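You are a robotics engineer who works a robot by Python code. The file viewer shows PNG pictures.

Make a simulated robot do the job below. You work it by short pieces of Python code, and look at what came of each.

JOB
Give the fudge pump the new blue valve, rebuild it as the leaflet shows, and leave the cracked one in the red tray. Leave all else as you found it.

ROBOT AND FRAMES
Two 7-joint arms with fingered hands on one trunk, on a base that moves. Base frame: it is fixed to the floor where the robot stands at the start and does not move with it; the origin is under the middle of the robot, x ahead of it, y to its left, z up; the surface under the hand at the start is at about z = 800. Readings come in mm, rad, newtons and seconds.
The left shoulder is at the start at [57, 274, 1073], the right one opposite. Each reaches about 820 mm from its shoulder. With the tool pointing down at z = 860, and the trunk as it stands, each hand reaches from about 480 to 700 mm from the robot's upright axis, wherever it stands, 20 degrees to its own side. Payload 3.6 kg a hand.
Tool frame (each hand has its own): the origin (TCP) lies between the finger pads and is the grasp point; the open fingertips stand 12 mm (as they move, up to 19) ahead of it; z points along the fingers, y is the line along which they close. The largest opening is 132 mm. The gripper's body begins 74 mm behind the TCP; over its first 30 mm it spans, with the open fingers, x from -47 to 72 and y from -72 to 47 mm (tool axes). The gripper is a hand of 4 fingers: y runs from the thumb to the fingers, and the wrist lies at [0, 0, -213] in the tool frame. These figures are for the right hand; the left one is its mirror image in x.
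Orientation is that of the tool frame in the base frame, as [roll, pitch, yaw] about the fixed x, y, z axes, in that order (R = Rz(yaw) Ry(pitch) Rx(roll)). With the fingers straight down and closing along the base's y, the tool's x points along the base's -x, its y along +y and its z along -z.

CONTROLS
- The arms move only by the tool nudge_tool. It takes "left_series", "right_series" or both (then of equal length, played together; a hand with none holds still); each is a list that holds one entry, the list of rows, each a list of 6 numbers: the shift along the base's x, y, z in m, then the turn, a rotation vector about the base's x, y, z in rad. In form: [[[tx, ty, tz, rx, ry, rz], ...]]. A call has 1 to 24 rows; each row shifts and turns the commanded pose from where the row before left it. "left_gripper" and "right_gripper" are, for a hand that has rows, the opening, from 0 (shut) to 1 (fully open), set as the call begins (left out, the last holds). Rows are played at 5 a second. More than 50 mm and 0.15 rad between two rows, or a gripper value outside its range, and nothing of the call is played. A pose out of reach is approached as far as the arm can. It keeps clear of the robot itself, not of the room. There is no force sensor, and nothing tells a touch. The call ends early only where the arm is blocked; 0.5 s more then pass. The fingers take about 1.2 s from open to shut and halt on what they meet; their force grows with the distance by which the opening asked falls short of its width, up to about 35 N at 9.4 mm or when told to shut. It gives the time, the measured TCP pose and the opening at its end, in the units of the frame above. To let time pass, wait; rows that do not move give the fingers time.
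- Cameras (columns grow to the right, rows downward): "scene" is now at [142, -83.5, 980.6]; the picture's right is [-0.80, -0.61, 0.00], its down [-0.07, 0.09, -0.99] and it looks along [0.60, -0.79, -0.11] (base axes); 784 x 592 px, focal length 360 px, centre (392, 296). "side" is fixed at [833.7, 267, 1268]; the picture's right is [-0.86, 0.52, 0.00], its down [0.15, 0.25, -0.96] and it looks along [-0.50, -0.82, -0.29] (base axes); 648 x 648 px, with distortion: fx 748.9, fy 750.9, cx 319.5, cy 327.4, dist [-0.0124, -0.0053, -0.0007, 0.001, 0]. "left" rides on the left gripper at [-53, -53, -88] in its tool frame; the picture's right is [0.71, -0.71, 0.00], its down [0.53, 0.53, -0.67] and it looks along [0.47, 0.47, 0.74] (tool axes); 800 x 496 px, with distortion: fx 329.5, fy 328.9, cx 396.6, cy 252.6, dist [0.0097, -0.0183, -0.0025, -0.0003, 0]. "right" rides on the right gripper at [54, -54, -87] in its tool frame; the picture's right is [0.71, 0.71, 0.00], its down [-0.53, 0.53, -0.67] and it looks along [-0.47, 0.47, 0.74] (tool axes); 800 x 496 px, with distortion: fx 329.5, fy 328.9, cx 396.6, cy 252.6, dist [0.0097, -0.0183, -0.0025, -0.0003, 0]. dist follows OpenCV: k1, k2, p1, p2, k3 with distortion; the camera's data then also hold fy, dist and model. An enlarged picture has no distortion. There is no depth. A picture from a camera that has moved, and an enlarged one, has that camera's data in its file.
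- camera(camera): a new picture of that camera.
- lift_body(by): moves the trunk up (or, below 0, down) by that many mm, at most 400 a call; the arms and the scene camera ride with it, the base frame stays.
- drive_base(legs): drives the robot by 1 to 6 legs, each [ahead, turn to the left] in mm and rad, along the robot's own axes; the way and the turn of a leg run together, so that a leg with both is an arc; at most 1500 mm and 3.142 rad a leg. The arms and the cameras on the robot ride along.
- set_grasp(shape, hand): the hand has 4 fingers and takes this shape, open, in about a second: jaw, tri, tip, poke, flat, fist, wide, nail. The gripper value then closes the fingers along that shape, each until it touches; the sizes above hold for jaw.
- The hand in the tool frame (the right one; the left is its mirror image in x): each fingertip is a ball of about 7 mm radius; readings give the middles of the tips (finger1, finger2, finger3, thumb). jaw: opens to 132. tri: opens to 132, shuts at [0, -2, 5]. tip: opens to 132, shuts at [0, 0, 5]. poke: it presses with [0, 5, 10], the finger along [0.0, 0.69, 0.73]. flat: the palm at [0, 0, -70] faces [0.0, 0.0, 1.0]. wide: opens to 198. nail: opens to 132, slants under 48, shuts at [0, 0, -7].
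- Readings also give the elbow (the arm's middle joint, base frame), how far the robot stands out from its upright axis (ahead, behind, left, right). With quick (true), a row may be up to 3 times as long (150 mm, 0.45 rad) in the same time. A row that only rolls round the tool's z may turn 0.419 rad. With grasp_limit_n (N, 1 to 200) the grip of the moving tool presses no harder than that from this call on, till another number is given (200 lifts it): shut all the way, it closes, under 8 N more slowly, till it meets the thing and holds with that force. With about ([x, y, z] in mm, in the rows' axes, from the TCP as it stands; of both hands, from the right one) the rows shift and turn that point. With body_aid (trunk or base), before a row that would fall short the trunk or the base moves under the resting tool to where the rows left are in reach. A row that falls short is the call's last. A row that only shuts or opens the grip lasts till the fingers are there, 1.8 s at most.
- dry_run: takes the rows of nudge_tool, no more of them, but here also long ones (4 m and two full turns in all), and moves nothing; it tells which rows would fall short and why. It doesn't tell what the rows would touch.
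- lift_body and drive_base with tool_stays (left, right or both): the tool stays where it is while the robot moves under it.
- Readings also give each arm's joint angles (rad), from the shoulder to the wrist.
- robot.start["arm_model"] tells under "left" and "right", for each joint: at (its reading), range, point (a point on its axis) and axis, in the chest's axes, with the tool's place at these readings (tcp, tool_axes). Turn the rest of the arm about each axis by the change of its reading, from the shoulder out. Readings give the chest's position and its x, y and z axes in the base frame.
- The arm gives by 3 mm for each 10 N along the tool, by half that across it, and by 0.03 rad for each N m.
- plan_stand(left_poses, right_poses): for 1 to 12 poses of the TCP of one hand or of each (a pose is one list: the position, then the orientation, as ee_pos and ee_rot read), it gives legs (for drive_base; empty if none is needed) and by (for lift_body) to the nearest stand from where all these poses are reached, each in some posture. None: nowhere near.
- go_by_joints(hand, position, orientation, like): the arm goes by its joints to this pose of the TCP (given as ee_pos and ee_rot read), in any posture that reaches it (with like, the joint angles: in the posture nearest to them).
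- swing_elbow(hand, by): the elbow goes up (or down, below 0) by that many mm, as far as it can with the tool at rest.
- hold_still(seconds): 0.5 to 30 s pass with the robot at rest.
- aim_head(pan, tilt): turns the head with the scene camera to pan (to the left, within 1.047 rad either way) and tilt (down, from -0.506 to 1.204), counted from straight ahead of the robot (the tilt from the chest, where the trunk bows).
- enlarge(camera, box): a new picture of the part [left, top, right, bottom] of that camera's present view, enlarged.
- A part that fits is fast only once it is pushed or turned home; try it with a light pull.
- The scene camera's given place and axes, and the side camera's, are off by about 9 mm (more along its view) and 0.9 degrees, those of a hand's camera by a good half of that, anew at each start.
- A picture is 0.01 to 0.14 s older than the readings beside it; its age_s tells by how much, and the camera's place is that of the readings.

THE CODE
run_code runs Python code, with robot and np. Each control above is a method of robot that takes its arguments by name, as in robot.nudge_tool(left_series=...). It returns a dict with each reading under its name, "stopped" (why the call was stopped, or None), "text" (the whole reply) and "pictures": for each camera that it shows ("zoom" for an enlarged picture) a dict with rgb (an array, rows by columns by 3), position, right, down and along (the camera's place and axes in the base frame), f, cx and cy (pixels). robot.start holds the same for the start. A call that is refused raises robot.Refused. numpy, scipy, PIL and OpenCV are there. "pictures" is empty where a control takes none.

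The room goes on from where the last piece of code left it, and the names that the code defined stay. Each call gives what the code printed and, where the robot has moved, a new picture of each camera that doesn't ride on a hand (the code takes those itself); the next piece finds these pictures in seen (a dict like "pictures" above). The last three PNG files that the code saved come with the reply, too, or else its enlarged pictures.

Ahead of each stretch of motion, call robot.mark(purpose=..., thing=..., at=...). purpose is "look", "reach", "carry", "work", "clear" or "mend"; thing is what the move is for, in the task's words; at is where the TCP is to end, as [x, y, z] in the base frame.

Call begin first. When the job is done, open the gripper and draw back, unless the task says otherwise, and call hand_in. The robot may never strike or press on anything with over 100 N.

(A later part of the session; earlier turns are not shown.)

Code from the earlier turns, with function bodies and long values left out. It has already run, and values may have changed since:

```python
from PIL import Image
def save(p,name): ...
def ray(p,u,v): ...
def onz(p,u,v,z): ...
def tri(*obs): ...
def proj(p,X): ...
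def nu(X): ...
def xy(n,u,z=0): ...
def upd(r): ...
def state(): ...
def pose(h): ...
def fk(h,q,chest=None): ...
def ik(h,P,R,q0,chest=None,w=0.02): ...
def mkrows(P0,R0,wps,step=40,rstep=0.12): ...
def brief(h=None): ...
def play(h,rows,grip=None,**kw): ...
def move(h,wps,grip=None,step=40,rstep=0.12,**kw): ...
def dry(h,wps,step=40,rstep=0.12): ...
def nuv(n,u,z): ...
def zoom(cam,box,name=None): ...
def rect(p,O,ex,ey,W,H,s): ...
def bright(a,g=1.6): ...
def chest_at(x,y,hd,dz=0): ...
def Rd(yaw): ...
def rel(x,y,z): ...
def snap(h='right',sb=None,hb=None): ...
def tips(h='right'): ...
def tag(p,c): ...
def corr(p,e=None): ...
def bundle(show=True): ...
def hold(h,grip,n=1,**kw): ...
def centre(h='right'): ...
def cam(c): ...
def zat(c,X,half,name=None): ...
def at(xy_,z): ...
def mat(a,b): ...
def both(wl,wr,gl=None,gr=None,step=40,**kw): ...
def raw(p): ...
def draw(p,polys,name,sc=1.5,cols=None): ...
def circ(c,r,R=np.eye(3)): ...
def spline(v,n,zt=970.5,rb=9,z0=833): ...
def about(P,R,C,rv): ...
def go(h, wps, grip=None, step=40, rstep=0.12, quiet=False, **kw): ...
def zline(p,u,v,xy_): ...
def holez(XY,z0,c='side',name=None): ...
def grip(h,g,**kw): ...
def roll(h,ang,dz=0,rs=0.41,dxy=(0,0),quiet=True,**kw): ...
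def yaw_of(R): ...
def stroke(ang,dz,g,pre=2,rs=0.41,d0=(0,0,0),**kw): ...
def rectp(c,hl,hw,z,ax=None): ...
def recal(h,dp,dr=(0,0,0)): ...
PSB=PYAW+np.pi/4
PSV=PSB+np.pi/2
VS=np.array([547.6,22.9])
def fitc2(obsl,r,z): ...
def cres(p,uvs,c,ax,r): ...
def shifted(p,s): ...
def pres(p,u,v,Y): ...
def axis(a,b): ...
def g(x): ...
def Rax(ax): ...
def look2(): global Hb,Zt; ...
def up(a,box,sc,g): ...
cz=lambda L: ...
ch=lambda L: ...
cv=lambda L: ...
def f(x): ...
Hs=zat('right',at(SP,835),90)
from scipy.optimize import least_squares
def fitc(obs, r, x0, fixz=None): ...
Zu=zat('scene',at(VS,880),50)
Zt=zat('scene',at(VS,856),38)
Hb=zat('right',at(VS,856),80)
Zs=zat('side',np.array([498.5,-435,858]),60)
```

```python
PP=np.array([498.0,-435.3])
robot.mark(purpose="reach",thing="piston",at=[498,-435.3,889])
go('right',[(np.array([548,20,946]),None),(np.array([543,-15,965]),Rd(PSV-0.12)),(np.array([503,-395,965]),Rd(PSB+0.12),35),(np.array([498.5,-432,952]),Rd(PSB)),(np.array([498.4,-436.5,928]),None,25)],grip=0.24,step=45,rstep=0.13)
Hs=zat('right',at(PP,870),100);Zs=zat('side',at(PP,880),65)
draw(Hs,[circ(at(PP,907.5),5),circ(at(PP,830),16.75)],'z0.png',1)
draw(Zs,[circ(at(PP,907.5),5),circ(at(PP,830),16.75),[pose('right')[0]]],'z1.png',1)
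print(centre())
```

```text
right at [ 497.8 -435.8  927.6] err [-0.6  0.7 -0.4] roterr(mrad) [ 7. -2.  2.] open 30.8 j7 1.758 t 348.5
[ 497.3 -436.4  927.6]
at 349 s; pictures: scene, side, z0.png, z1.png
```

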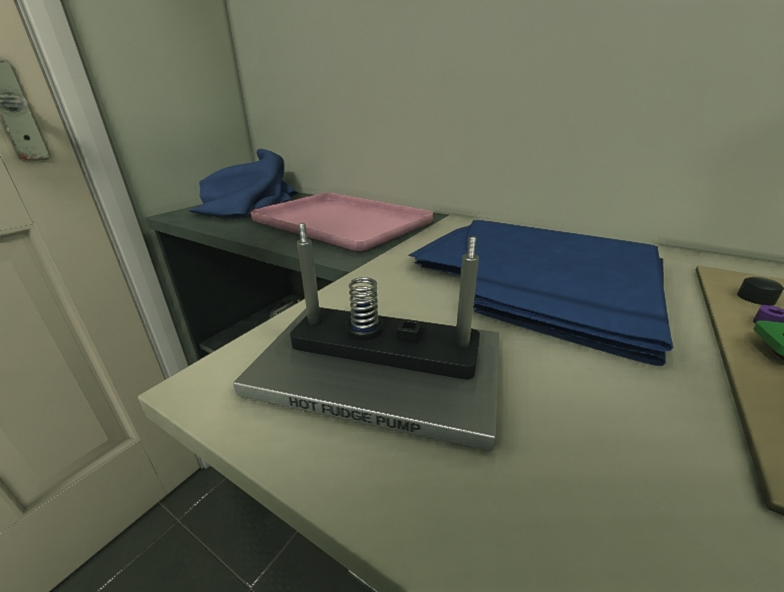

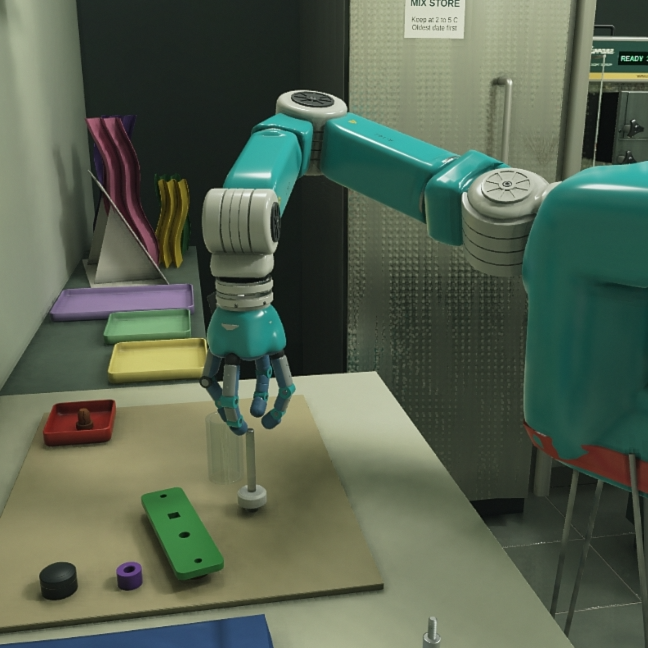

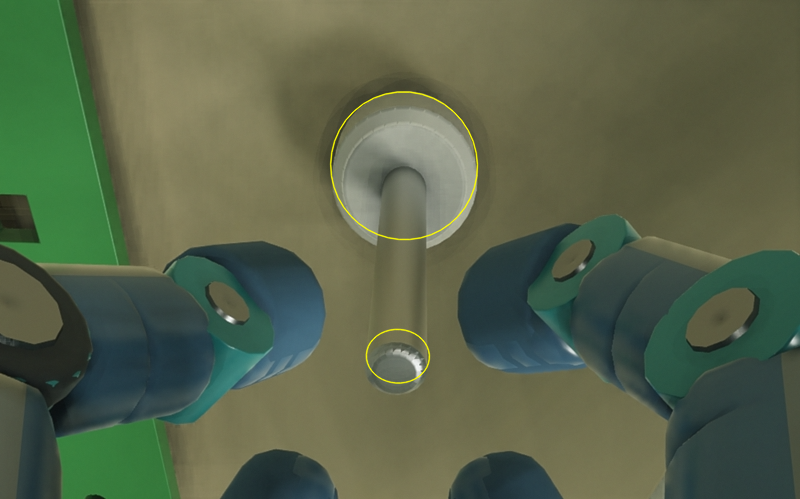

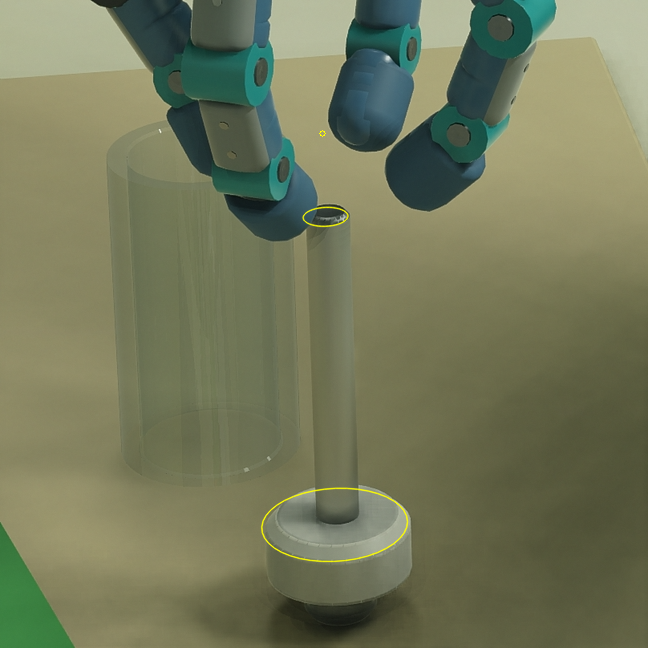

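```python
go('right',[(np.array([498.6,-435.0,888.0]),None,16)])
hold('right',0.0,grasp_limit_n=10)
Hs=zat('right',at(PP,870),100);Zs=zat('side',at(PP,860),65)
draw(Hs,[circ(at(PP,907.5),5),circ(at(PP,830),16.75)],'z0.png',1)
draw(Zs,[circ(at(PP,907.5),5),circ(at(PP,830),16.75),[pose('right')[0]]],'z1.png',1)
```

```text
right at [ 498.7 -434.   886.2] err [ 0.1  1.  -1.8] roterr(mrad) [ 5. -1.  2.] open 30.8 j7 1.805 t 349.5
right pos [498.7, -434.0, 886.4] rot [3.138, 0.006, -2.436] open 6.3 q [1.049, 1.817, -1.248, 2.299, -1.529, 1.199, 1.805]
 tips [[10.3, -0.1, 5.2], [-0.1, 8.9, 5.4], [-8.7, -0.6, 5.2], [0.5, -8.6, 5.2]] centre [ 498.  -434.4  886.4]
at 351 s; pictures: scene, side, z0.png, z1.png
```

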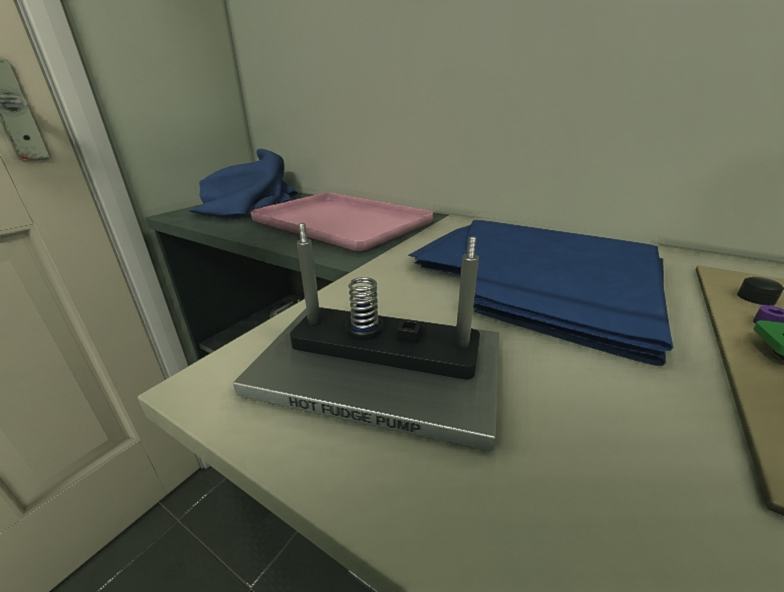

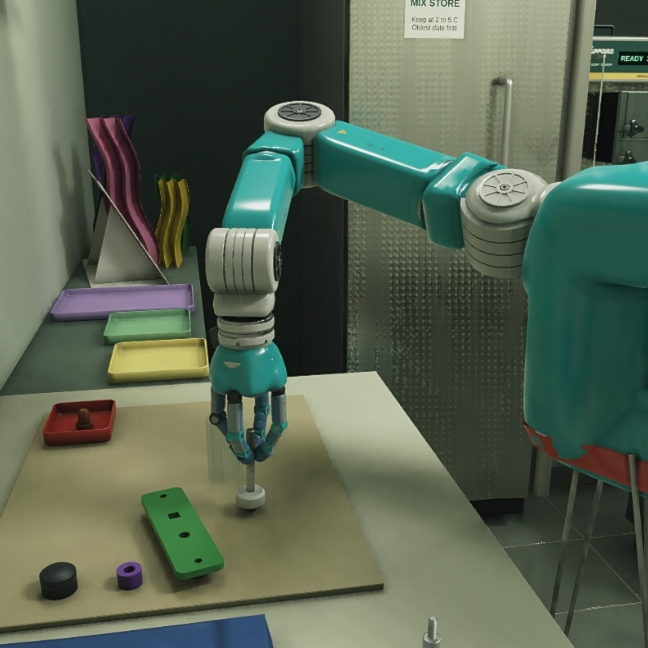

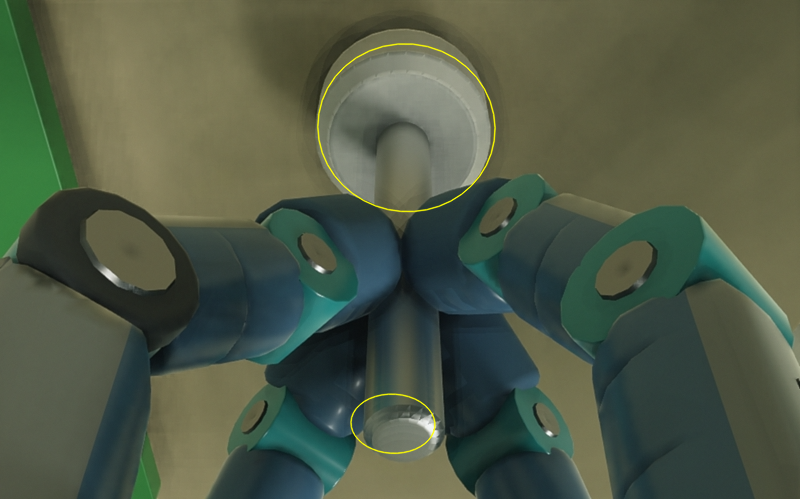

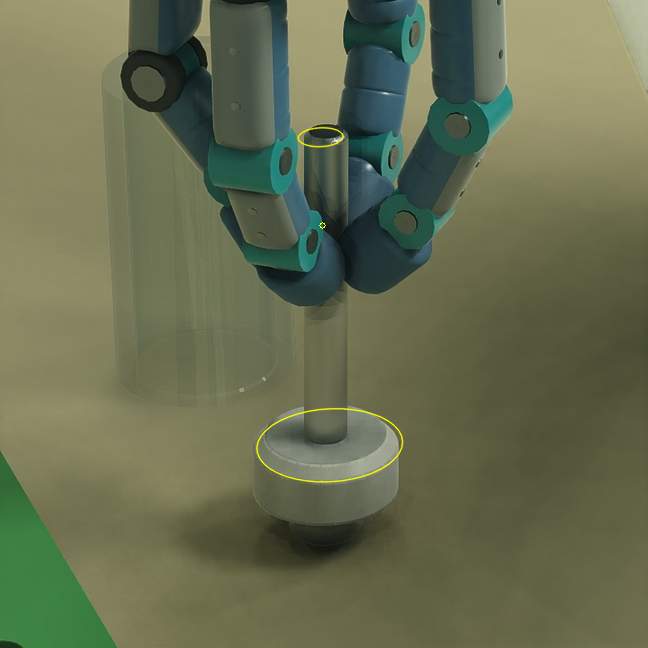

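```python
robot.mark(purpose="carry",thing="piston",at=[547.3,22.3,948])
go('right',[(np.array([498.6,-435,905]),None,18),(np.array([501,-410,955]),None),(np.array([518,-220,1020]),None),(np.array([538,-35,1025]),None),(np.array([546,12,1015]),None),(np.array([547.3,21.8,990]),None,30),(np.array([547.3,21.8,963]),None,15)],step=45)
print(centre())
Zt=zat('scene',at(VS,905),55);Hb=zat('right',at(VS,900),70)
pl=[circ(at(VS,877),11.3),circ(at(VS,883.5),8.25),circ(at(VS,894),16.75),circ(at(VS,906),16.75),[at(VS,883),at(VS,984)]]
draw(Zt,pl,'z0.png',1);draw(Hb,pl,'z1.png',1)
```

```text
right at [547.5  22.6 962.2] err [ 0.2  0.8 -0.8] roterr(mrad) [ 7. -2.  2.] open 5.6 j7 2.433 t 355.9
[546.9  22.3 962.2]
at 356 s; pictures: scene, side, z0.png, z1.png
```

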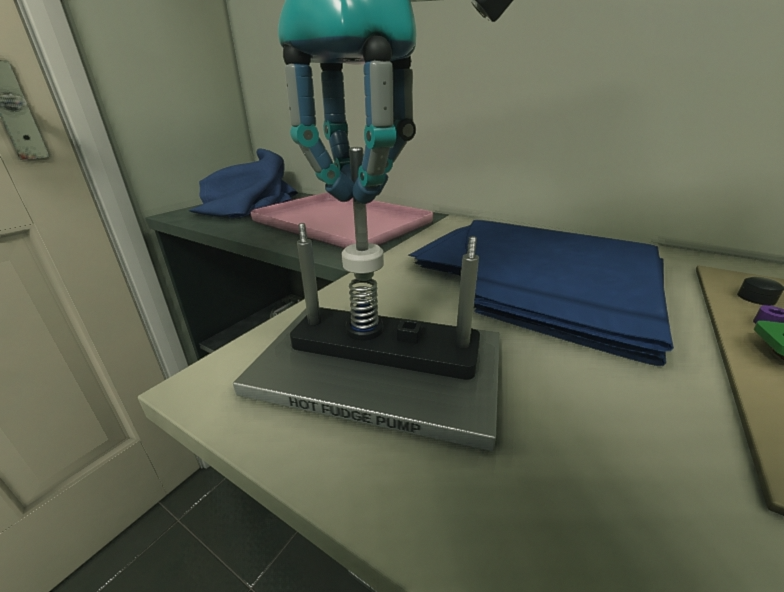

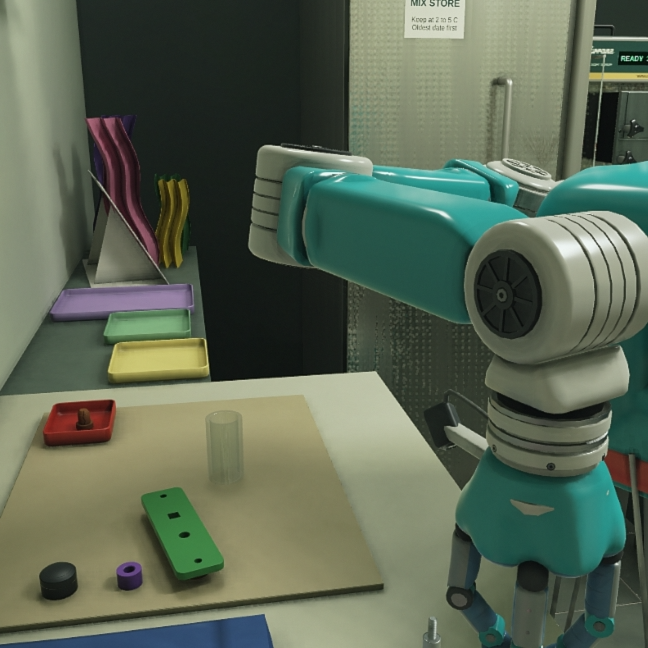

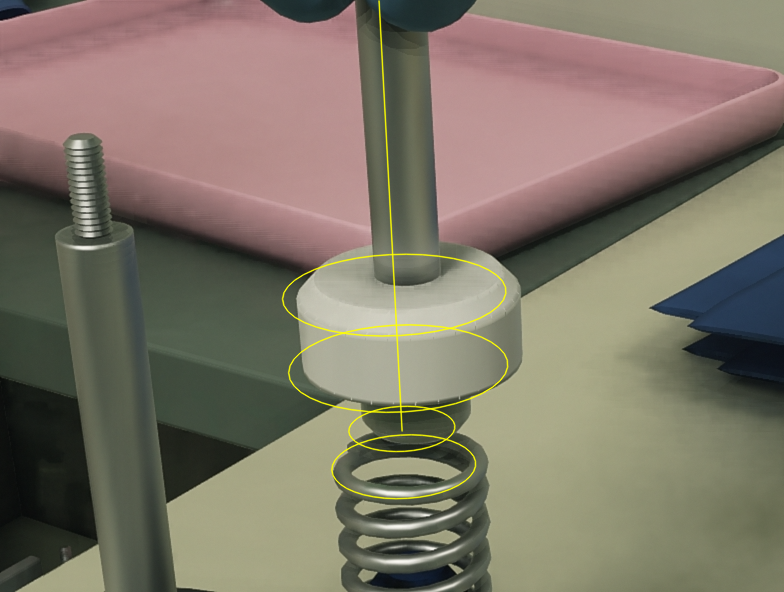

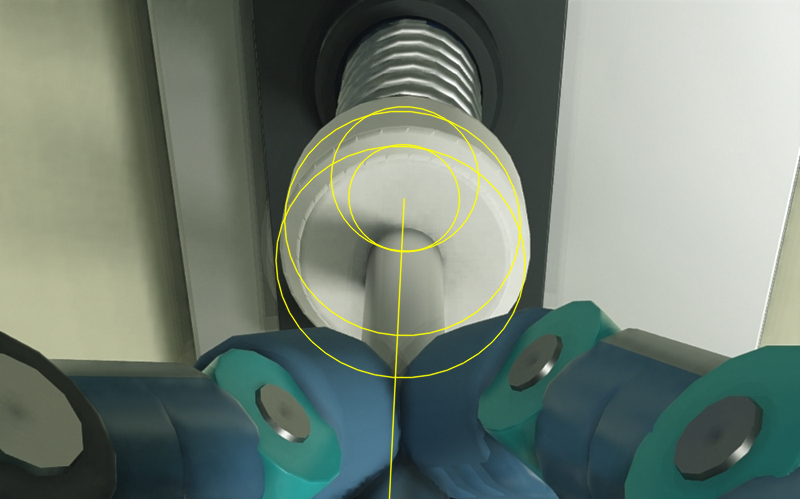

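```python
go('right',[(np.array([547.4,22.8,960]),None,8),(np.array([547.4,22.8,948.3]),None,5)])
print(centre())
Zt=zat('scene',at(VS,895),55);Hb=zat('right',at(VS,890),70)
pl=[circ(at(VS,877),11.3),circ(at(VS,879),16.75),circ(at(VS,891),16.75),[at(VS,883),at(VS,968)]]
draw(Zt,pl,'z0.png',1);draw(Hb,pl,'z1.png',1)
```

```text
right at [547.   24.2 946.8] err [-0.4  1.4 -1.5] roterr(mrad) [ 4. -2.  2.] open 5.6 j7 2.433 t 357.2
[546.4  23.9 946.8]
at 357 s; pictures: scene, side, z0.png, z1.png
```

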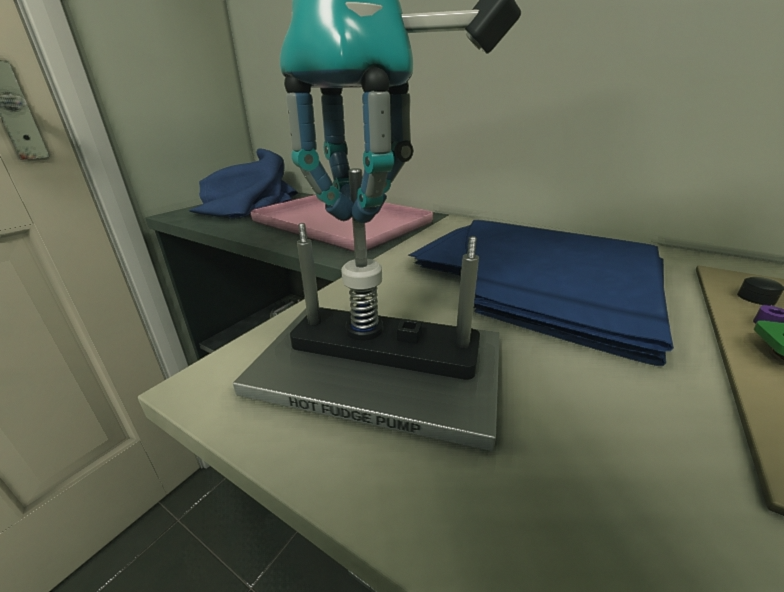

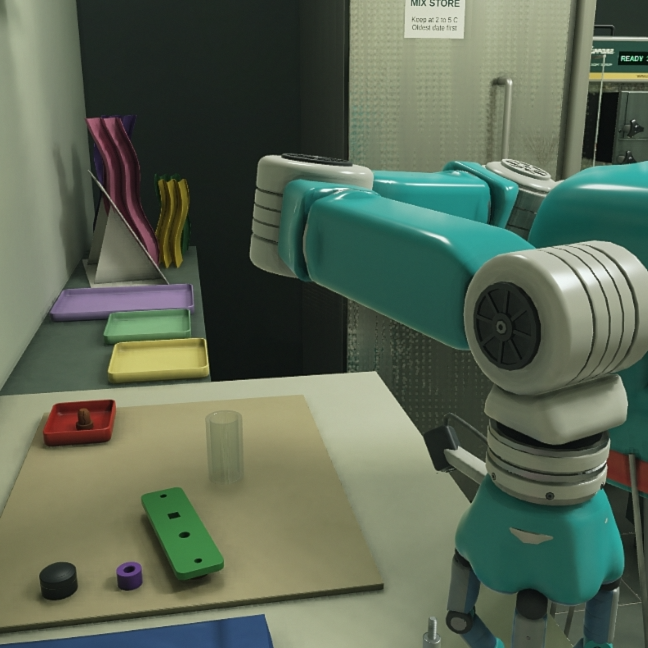

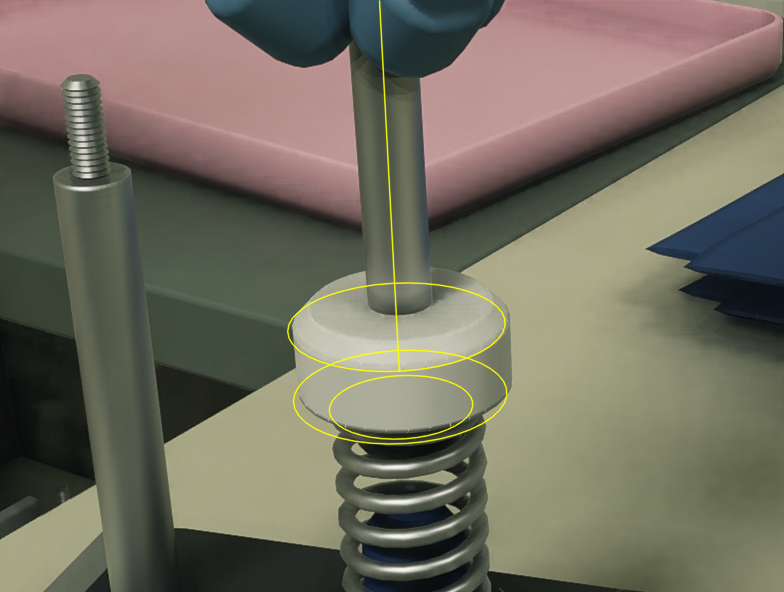

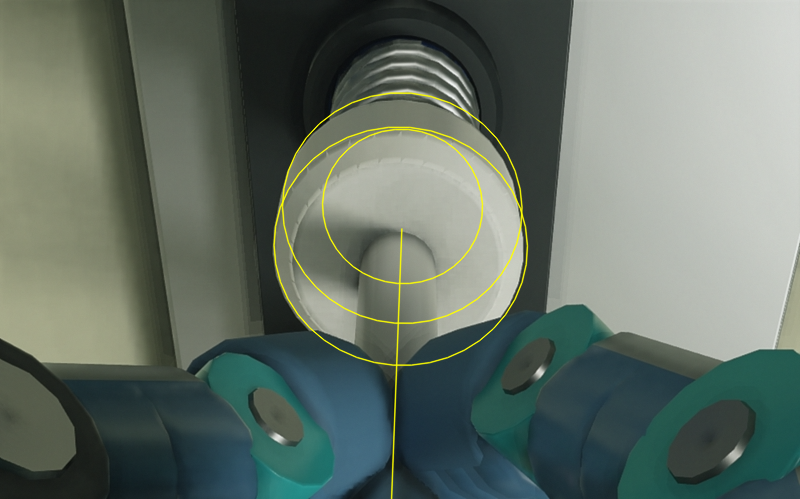

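```python
go('right',[(np.array([547.4,22.6,947.0]),None)])
robot.mark(purpose="clear",thing="piston",at=[547.4,22.6,990])
go('right',[(np.array([547.4,22.6,947.1]),None),(np.array([547.4,22.6,947.2]),None),(np.array([547.4,22.6,947.4]),None),(np.array([547.4,22.6,992]),None,16)],grip=0.27)
Zt=zat('scene',at(VS,905),90);Hb=zat('right',at(VS,910),90)
pl=[circ(at(VS,879),16.75),circ(at(VS,891),16.75),[at(VS,883),at(VS,968)],circ(at(VS,968),5)]
draw(Zt,pl,'z0.png',1);draw(Hb,pl,'z1.png',1)
CY=np.array([490.5,-524.5])
Zs=zat('side',at(CY,848),50)
draw(Zs,[circ(at(CY,886),22.25),circ(at(CY,807),22.25)],'z2.png',1)
```

```text
right at [546.7  23.5 946.9] err [-0.7  0.9 -0.1] roterr(mrad) [ 7. -2.  2.] open 5.6 j7 2.433 t 357.9
right at [546.4  23.9 992.8] err [-1.   1.3  0.8] roterr(mrad) [ 7. -2.  2.] open 36.2 j7 2.419 t 360.5
at 361 s; pictures: scene, side, z0.png, z1.png, z2.png
```

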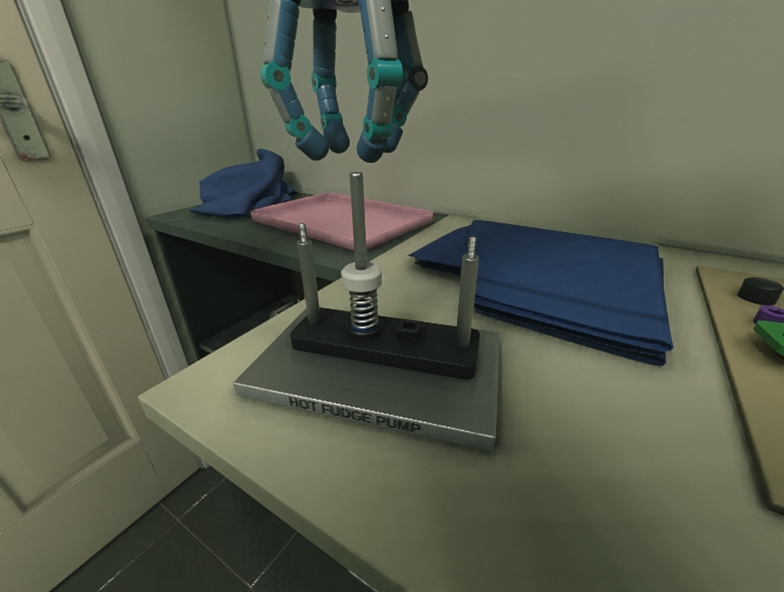

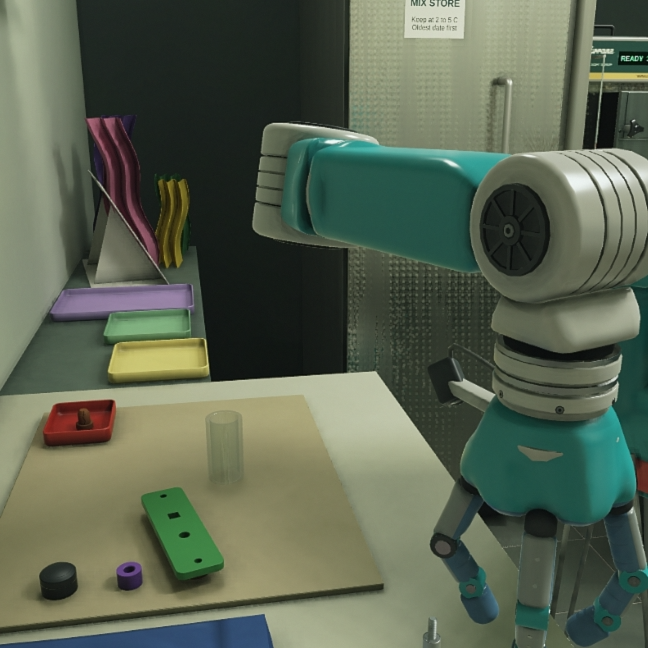

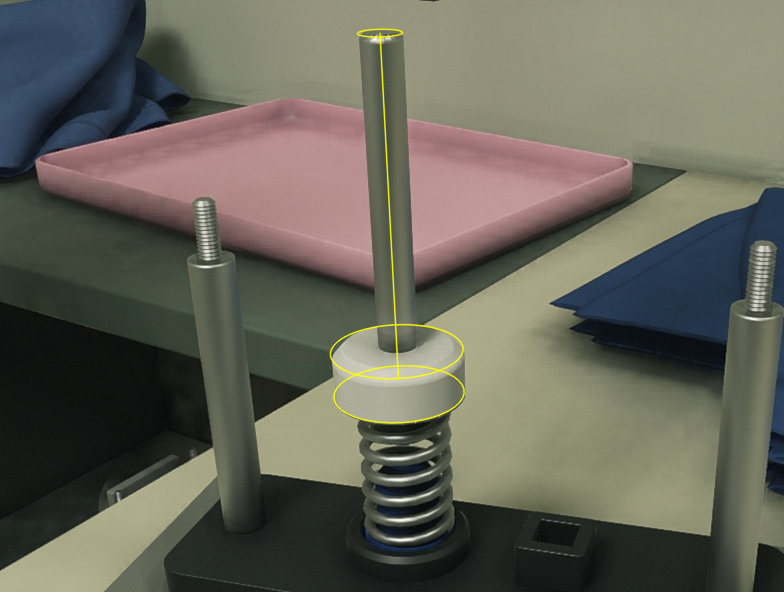

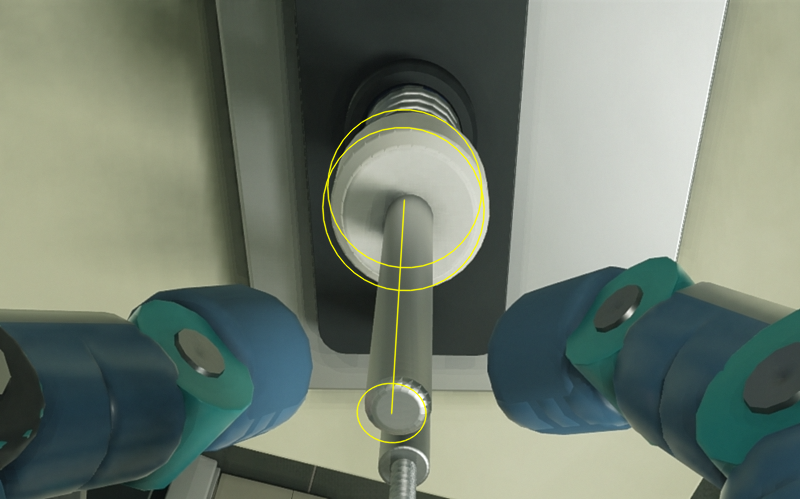

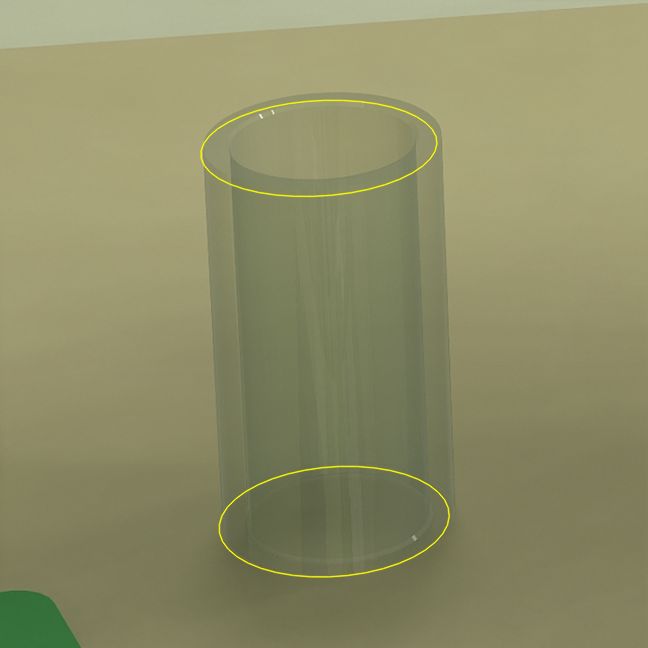

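```python
robot.mark(purpose="reach",thing="clear cylinder",at=[490.5,-524.5,885])
go('right',[(np.array([543,-15,998]),None),(np.array([496,-470,965]),None),(np.array([490.8,-518,940]),None),(np.array([490.6,-525,912]),None,28)],grip=0.48,step=46)
print(centre())
Hs=zat('right',at(CY,865),110);Zs=zat('side',at(CY,870),60)
pl=[circ(at(CY,886),22.25),circ(at(CY,886),18),circ(at(CY,807),22.25),[pose('right')[0]]]
draw(Hs,pl,'z0.png',1);draw(Zs,pl,'z1.png',1)
```

```text
right at [ 490.3 -522.6  911.8] err [-0.3  2.4 -0.2] roterr(mrad) [ 7. -2.  2.] open 63.3 j7 1.415 t 364.0
[ 490.2 -522.7  911.8]
at 364 s; pictures: scene, side, z0.png, z1.png
```

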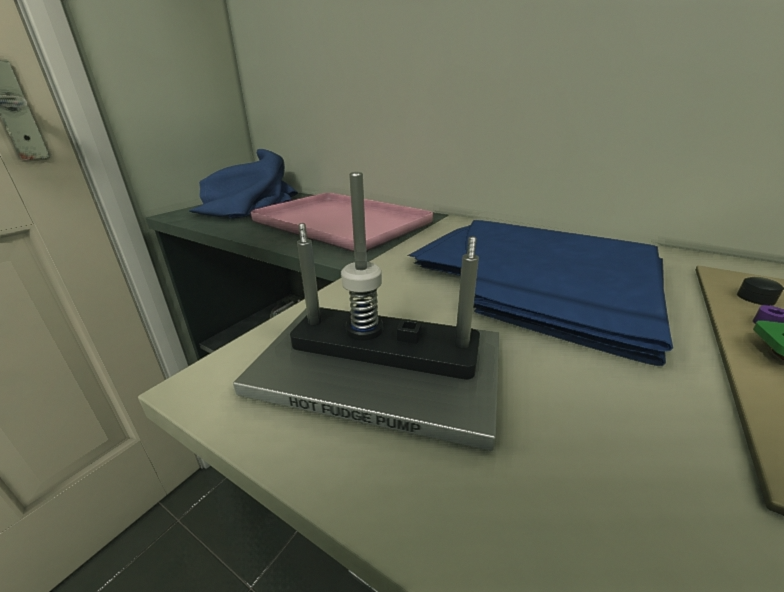

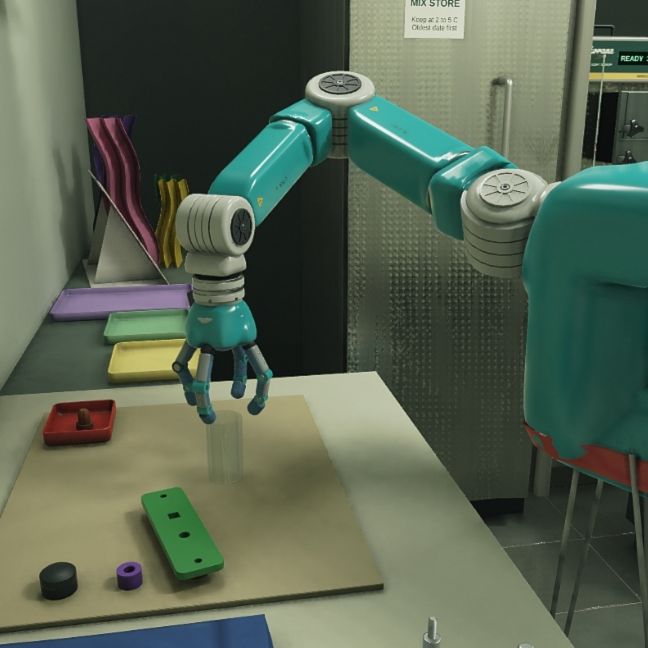

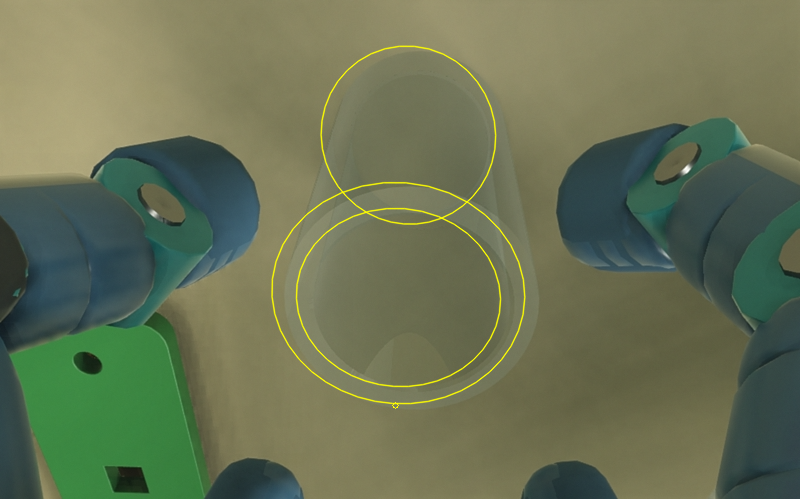

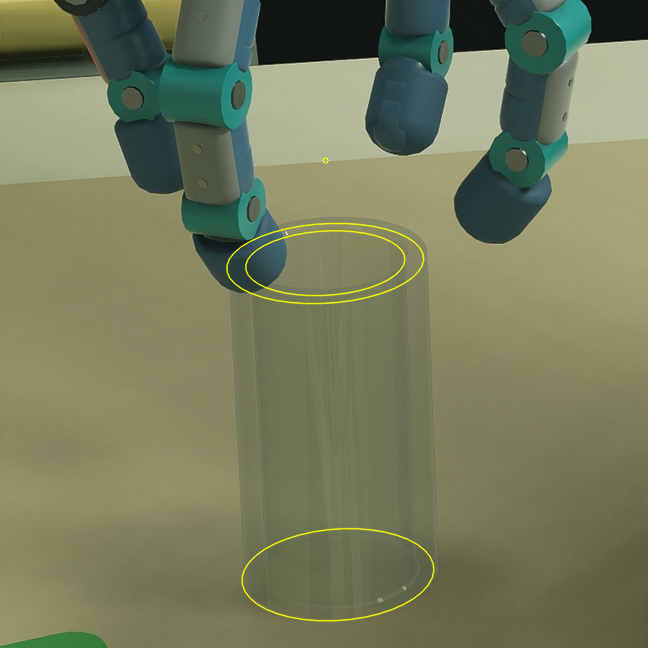

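```python
go('right',[(np.array([489.0,-526.0,884.5]),None,14)])
hold('right',0.0,grasp_limit_n=12)
Hs=zat('right',at(CY,865),110);Zs=zat('side',at(CY,855),60)
pl=[circ(at(CY,886),22.25),circ(at(CY,886),18),circ(at(CY,807),22.25),[pose('right')[0]]]
draw(Hs,pl,'z0.png',1);draw(Zs,pl,'z1.png',1)
```

```text
right at [ 488.1 -524.   884.2] err [-0.9  2.  -0.3] roterr(mrad) [ 7. -2.  2.] open 63.3 j7 1.442 t 364.7
right pos [488.1, -524.2, 884.3] rot [3.138, 0.006, -2.436] open 38.9 q [1.007, 2.025, -1.37, 2.187, -1.431, 1.061, 1.442]
 tips [[24.9, -0.1, 5.4], [-0.7, 24.5, 4.6], [-27.2, -0.2, 4.2], [0.0, -26.1, 5.2]] centre [ 489.5 -524.1  884.3]
at 366 s; pictures: scene, side, z0.png, z1.png
```

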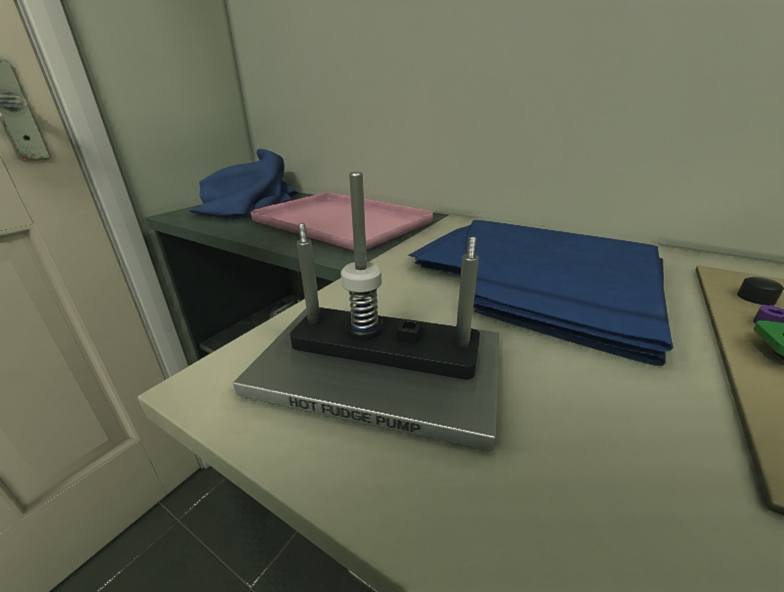

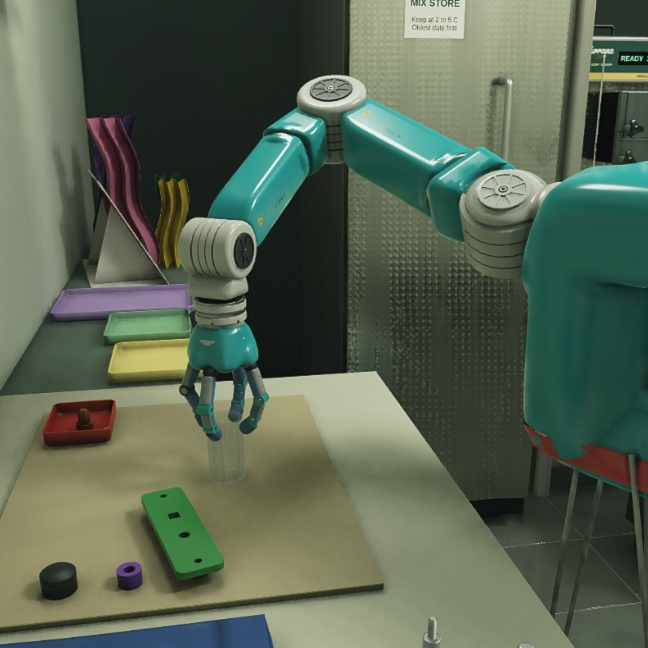

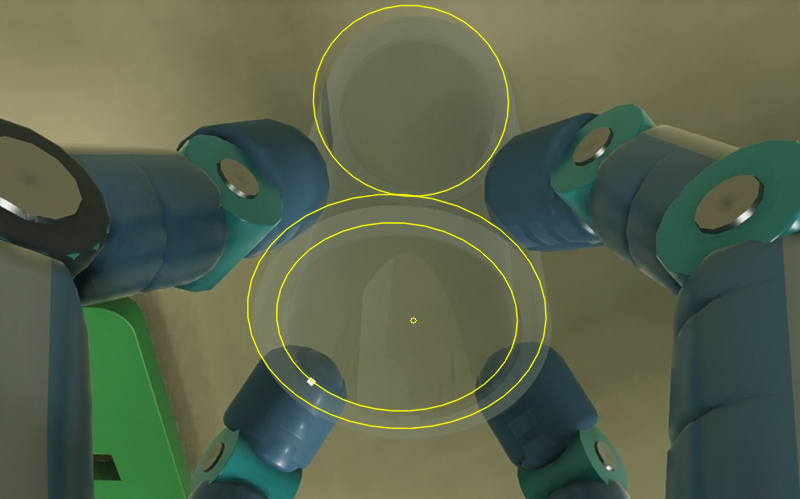

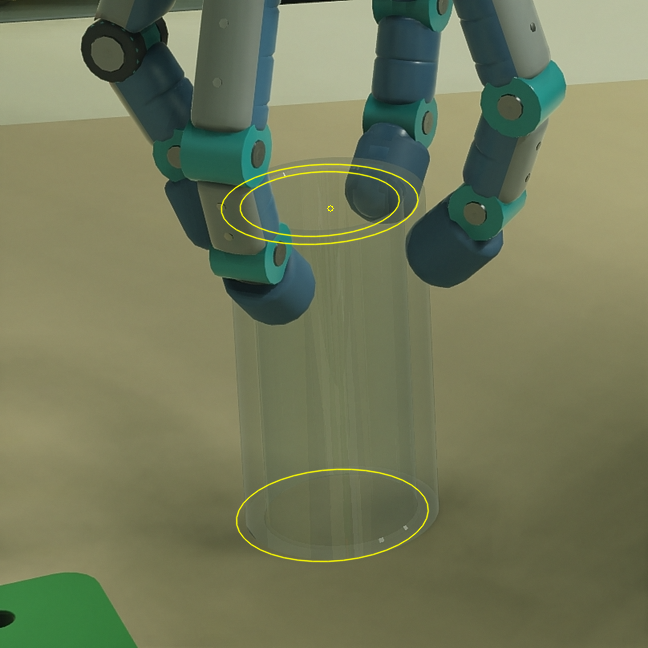

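```python
robot.mark(purpose="carry",thing="clear cylinder",at=[547,22,909.5])
go('right',[(np.array([489,-526,903]),None,19),(np.array([493,-495,960]),None),(np.array([515,-260,1050]),None),(np.array([538,-35,1068]),None),(np.array([545.5,16,1066]),None,30),(np.array([546.3,21.3,1050]),None,30),(np.array([546.3,21.3,1000]),None,25),(np.array([546.3,21.3,974]),None,14)],step=45)
print(centre())
Zt=zat('scene',at(VS,915),75);Hb=zat('right',at(VS,920),110)
C0=np.array([546.8,22.6])
pl=[circ(at(C0,896.5),22.25),circ(at(C0,896.5),18),circ(at(C0,975.5),22.25)]
Image.fromarray(bright(np.asarray(Zt['rgb']),1.3)).save('z2.png')
draw(Zt,pl,'z0.png',1);draw(Hb,pl,'z1.png',1)
```

```text
right at [545.4  22.5 972.6] err [-0.9  1.2 -1.4] roterr(mrad) [ 4. -2.  2.] open 39.0 j7 2.428 t 371.1
[547.4  23.1 972.6]
at 371 s; pictures: scene, side, z2.png, z0.png, z1.png
```

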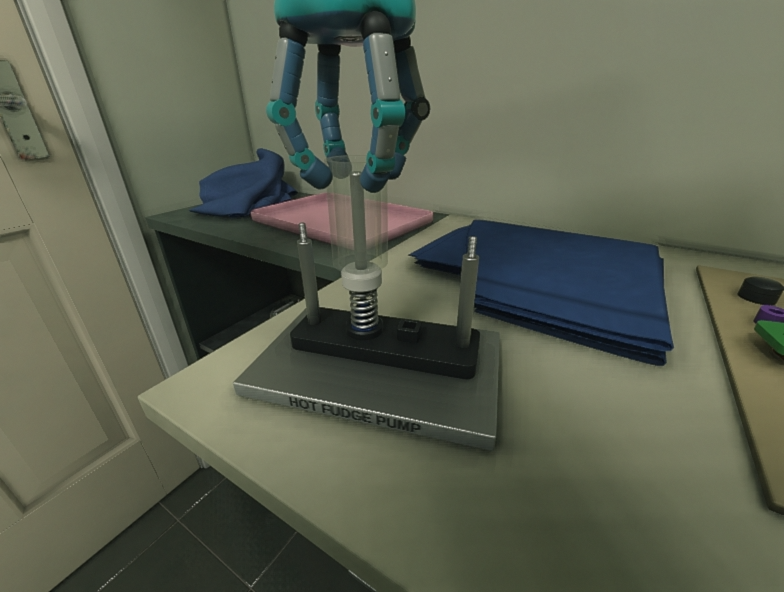

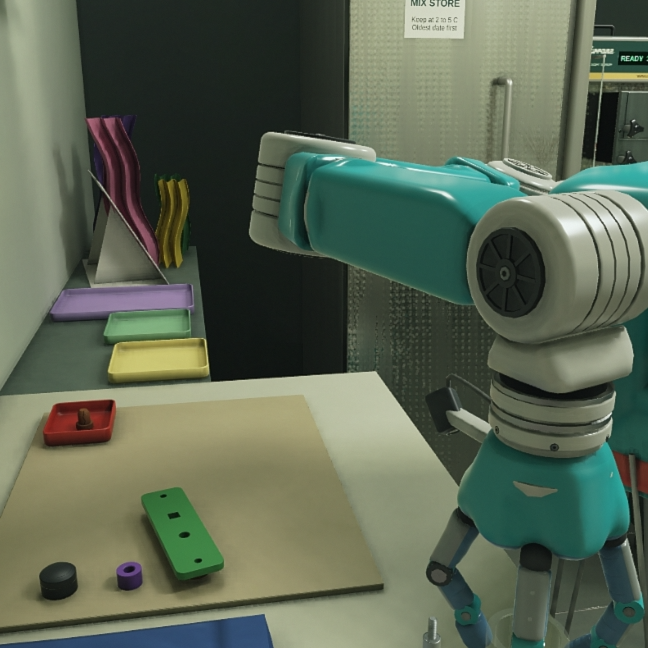

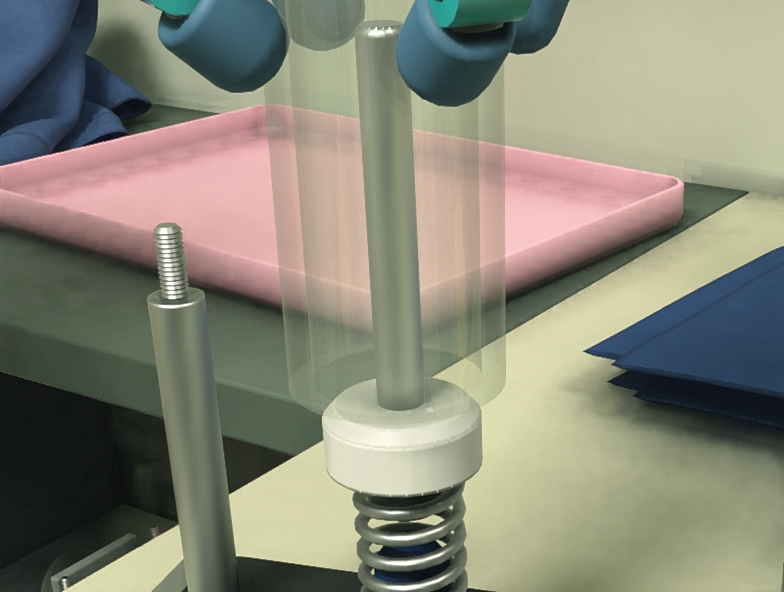

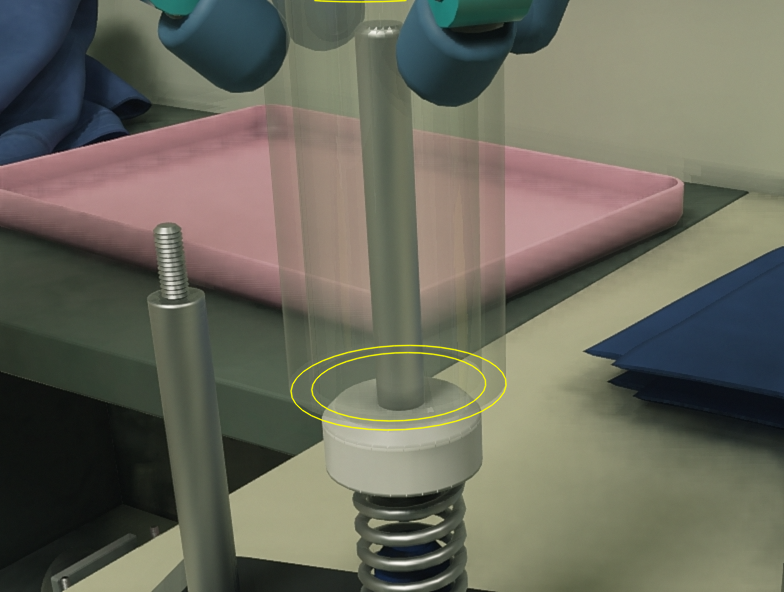

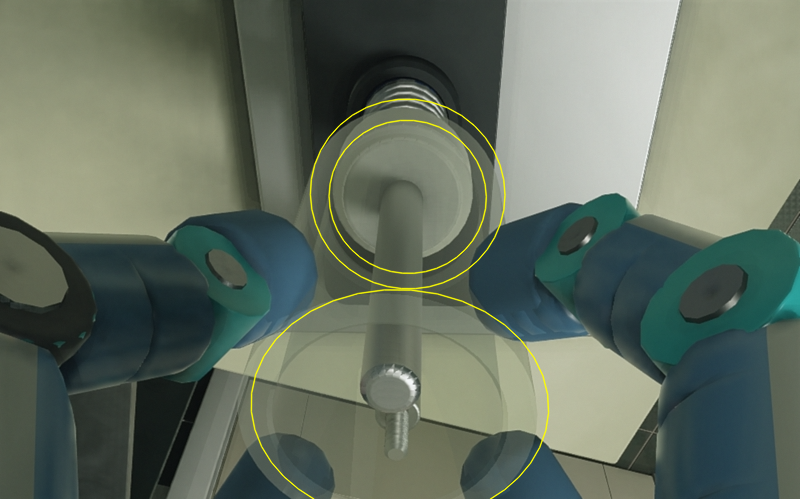

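```python
go('right',[(np.array([546.4,20.7,970]),None,8),(np.array([546.4,20.7,950]),None,7),(np.array([546.4,20.7,918]),None,11)])
print(centre())
Zt=zat('scene',at(VS,862),55);Hb=zat('right',at(VS,865),80)
Image.fromarray(bright(np.asarray(Zt['rgb']),1.6)).save('z0.png');Image.fromarray(bright(np.asarray(Hb['rgb']),1.6)).save('z1.png')
```

```text
right at [545.1  21.3 918. ] err [-1.3  0.6  0. ] roterr(mrad) [ 7. -2.  2.] open 39.9 j7 2.44 t 373.0
[547.1  21.9 918. ]
at 373 s; pictures: scene, side, z0.png, z1.png
```

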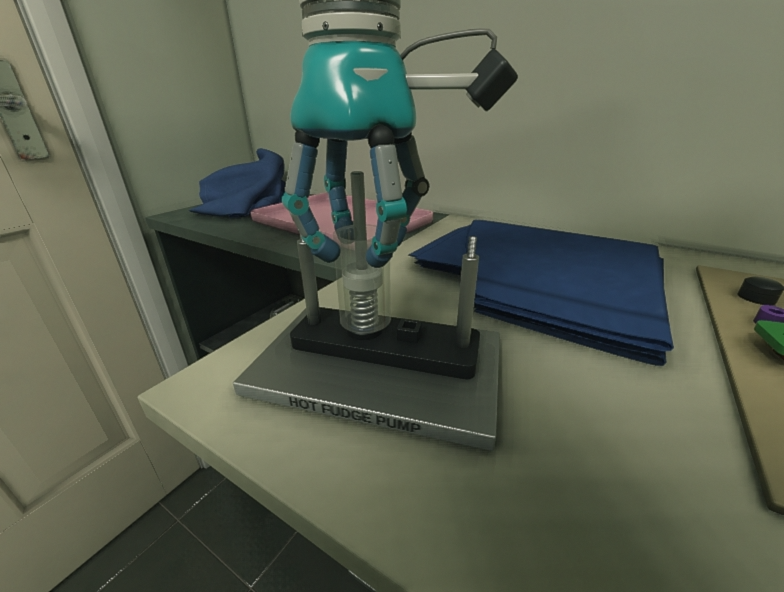

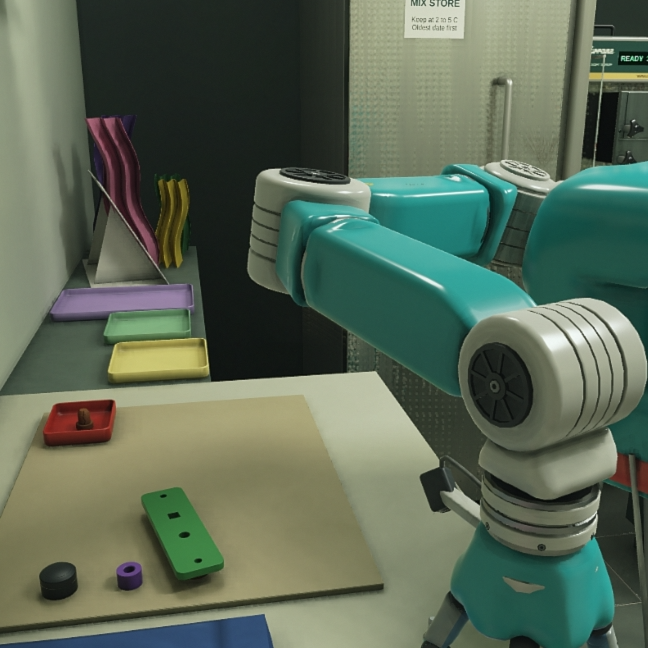

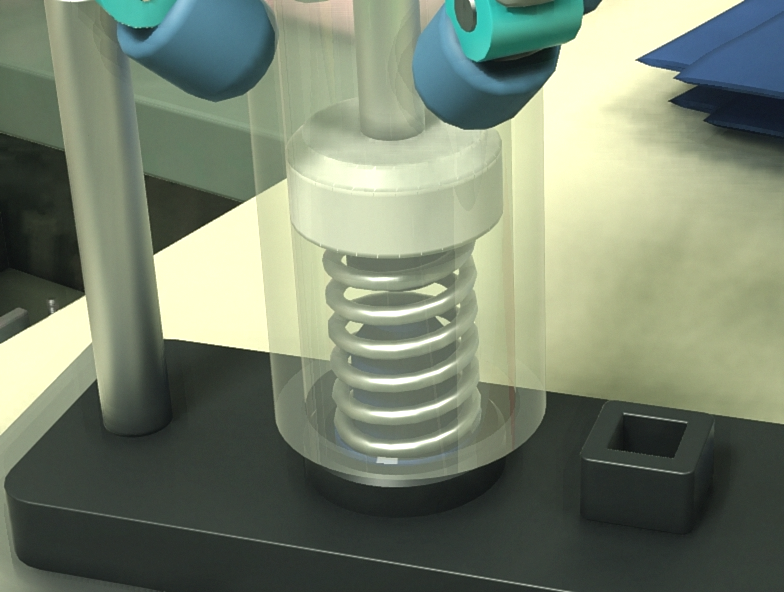

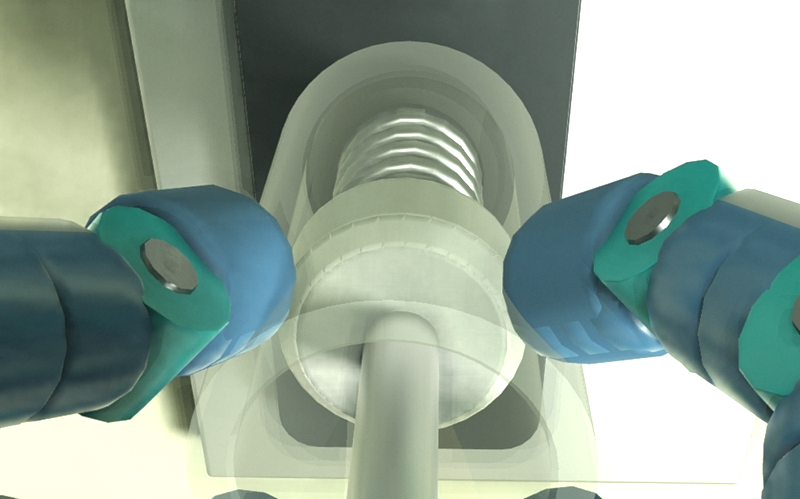

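```python
Hb=zat('right',at(VS,842),45)
a=np.asarray(Hb['rgb']).astype(float);lo,hi=np.percentile(a,1),np.percentile(a,90)
Image.fromarray(np.clip((a-lo)/(hi-lo)*255,0,255).astype('uint8')).save('z1.png')
print(proj(Hb,at(VS,840.5)),proj(Hb,at(VS,836.5)),proj(Hb,at(VS+[1,0],840.5)))
```

```text
[402.02 242.33] [403.04 224.68] [391.52 243.06]
at 373 s; pictures: z1.png
```

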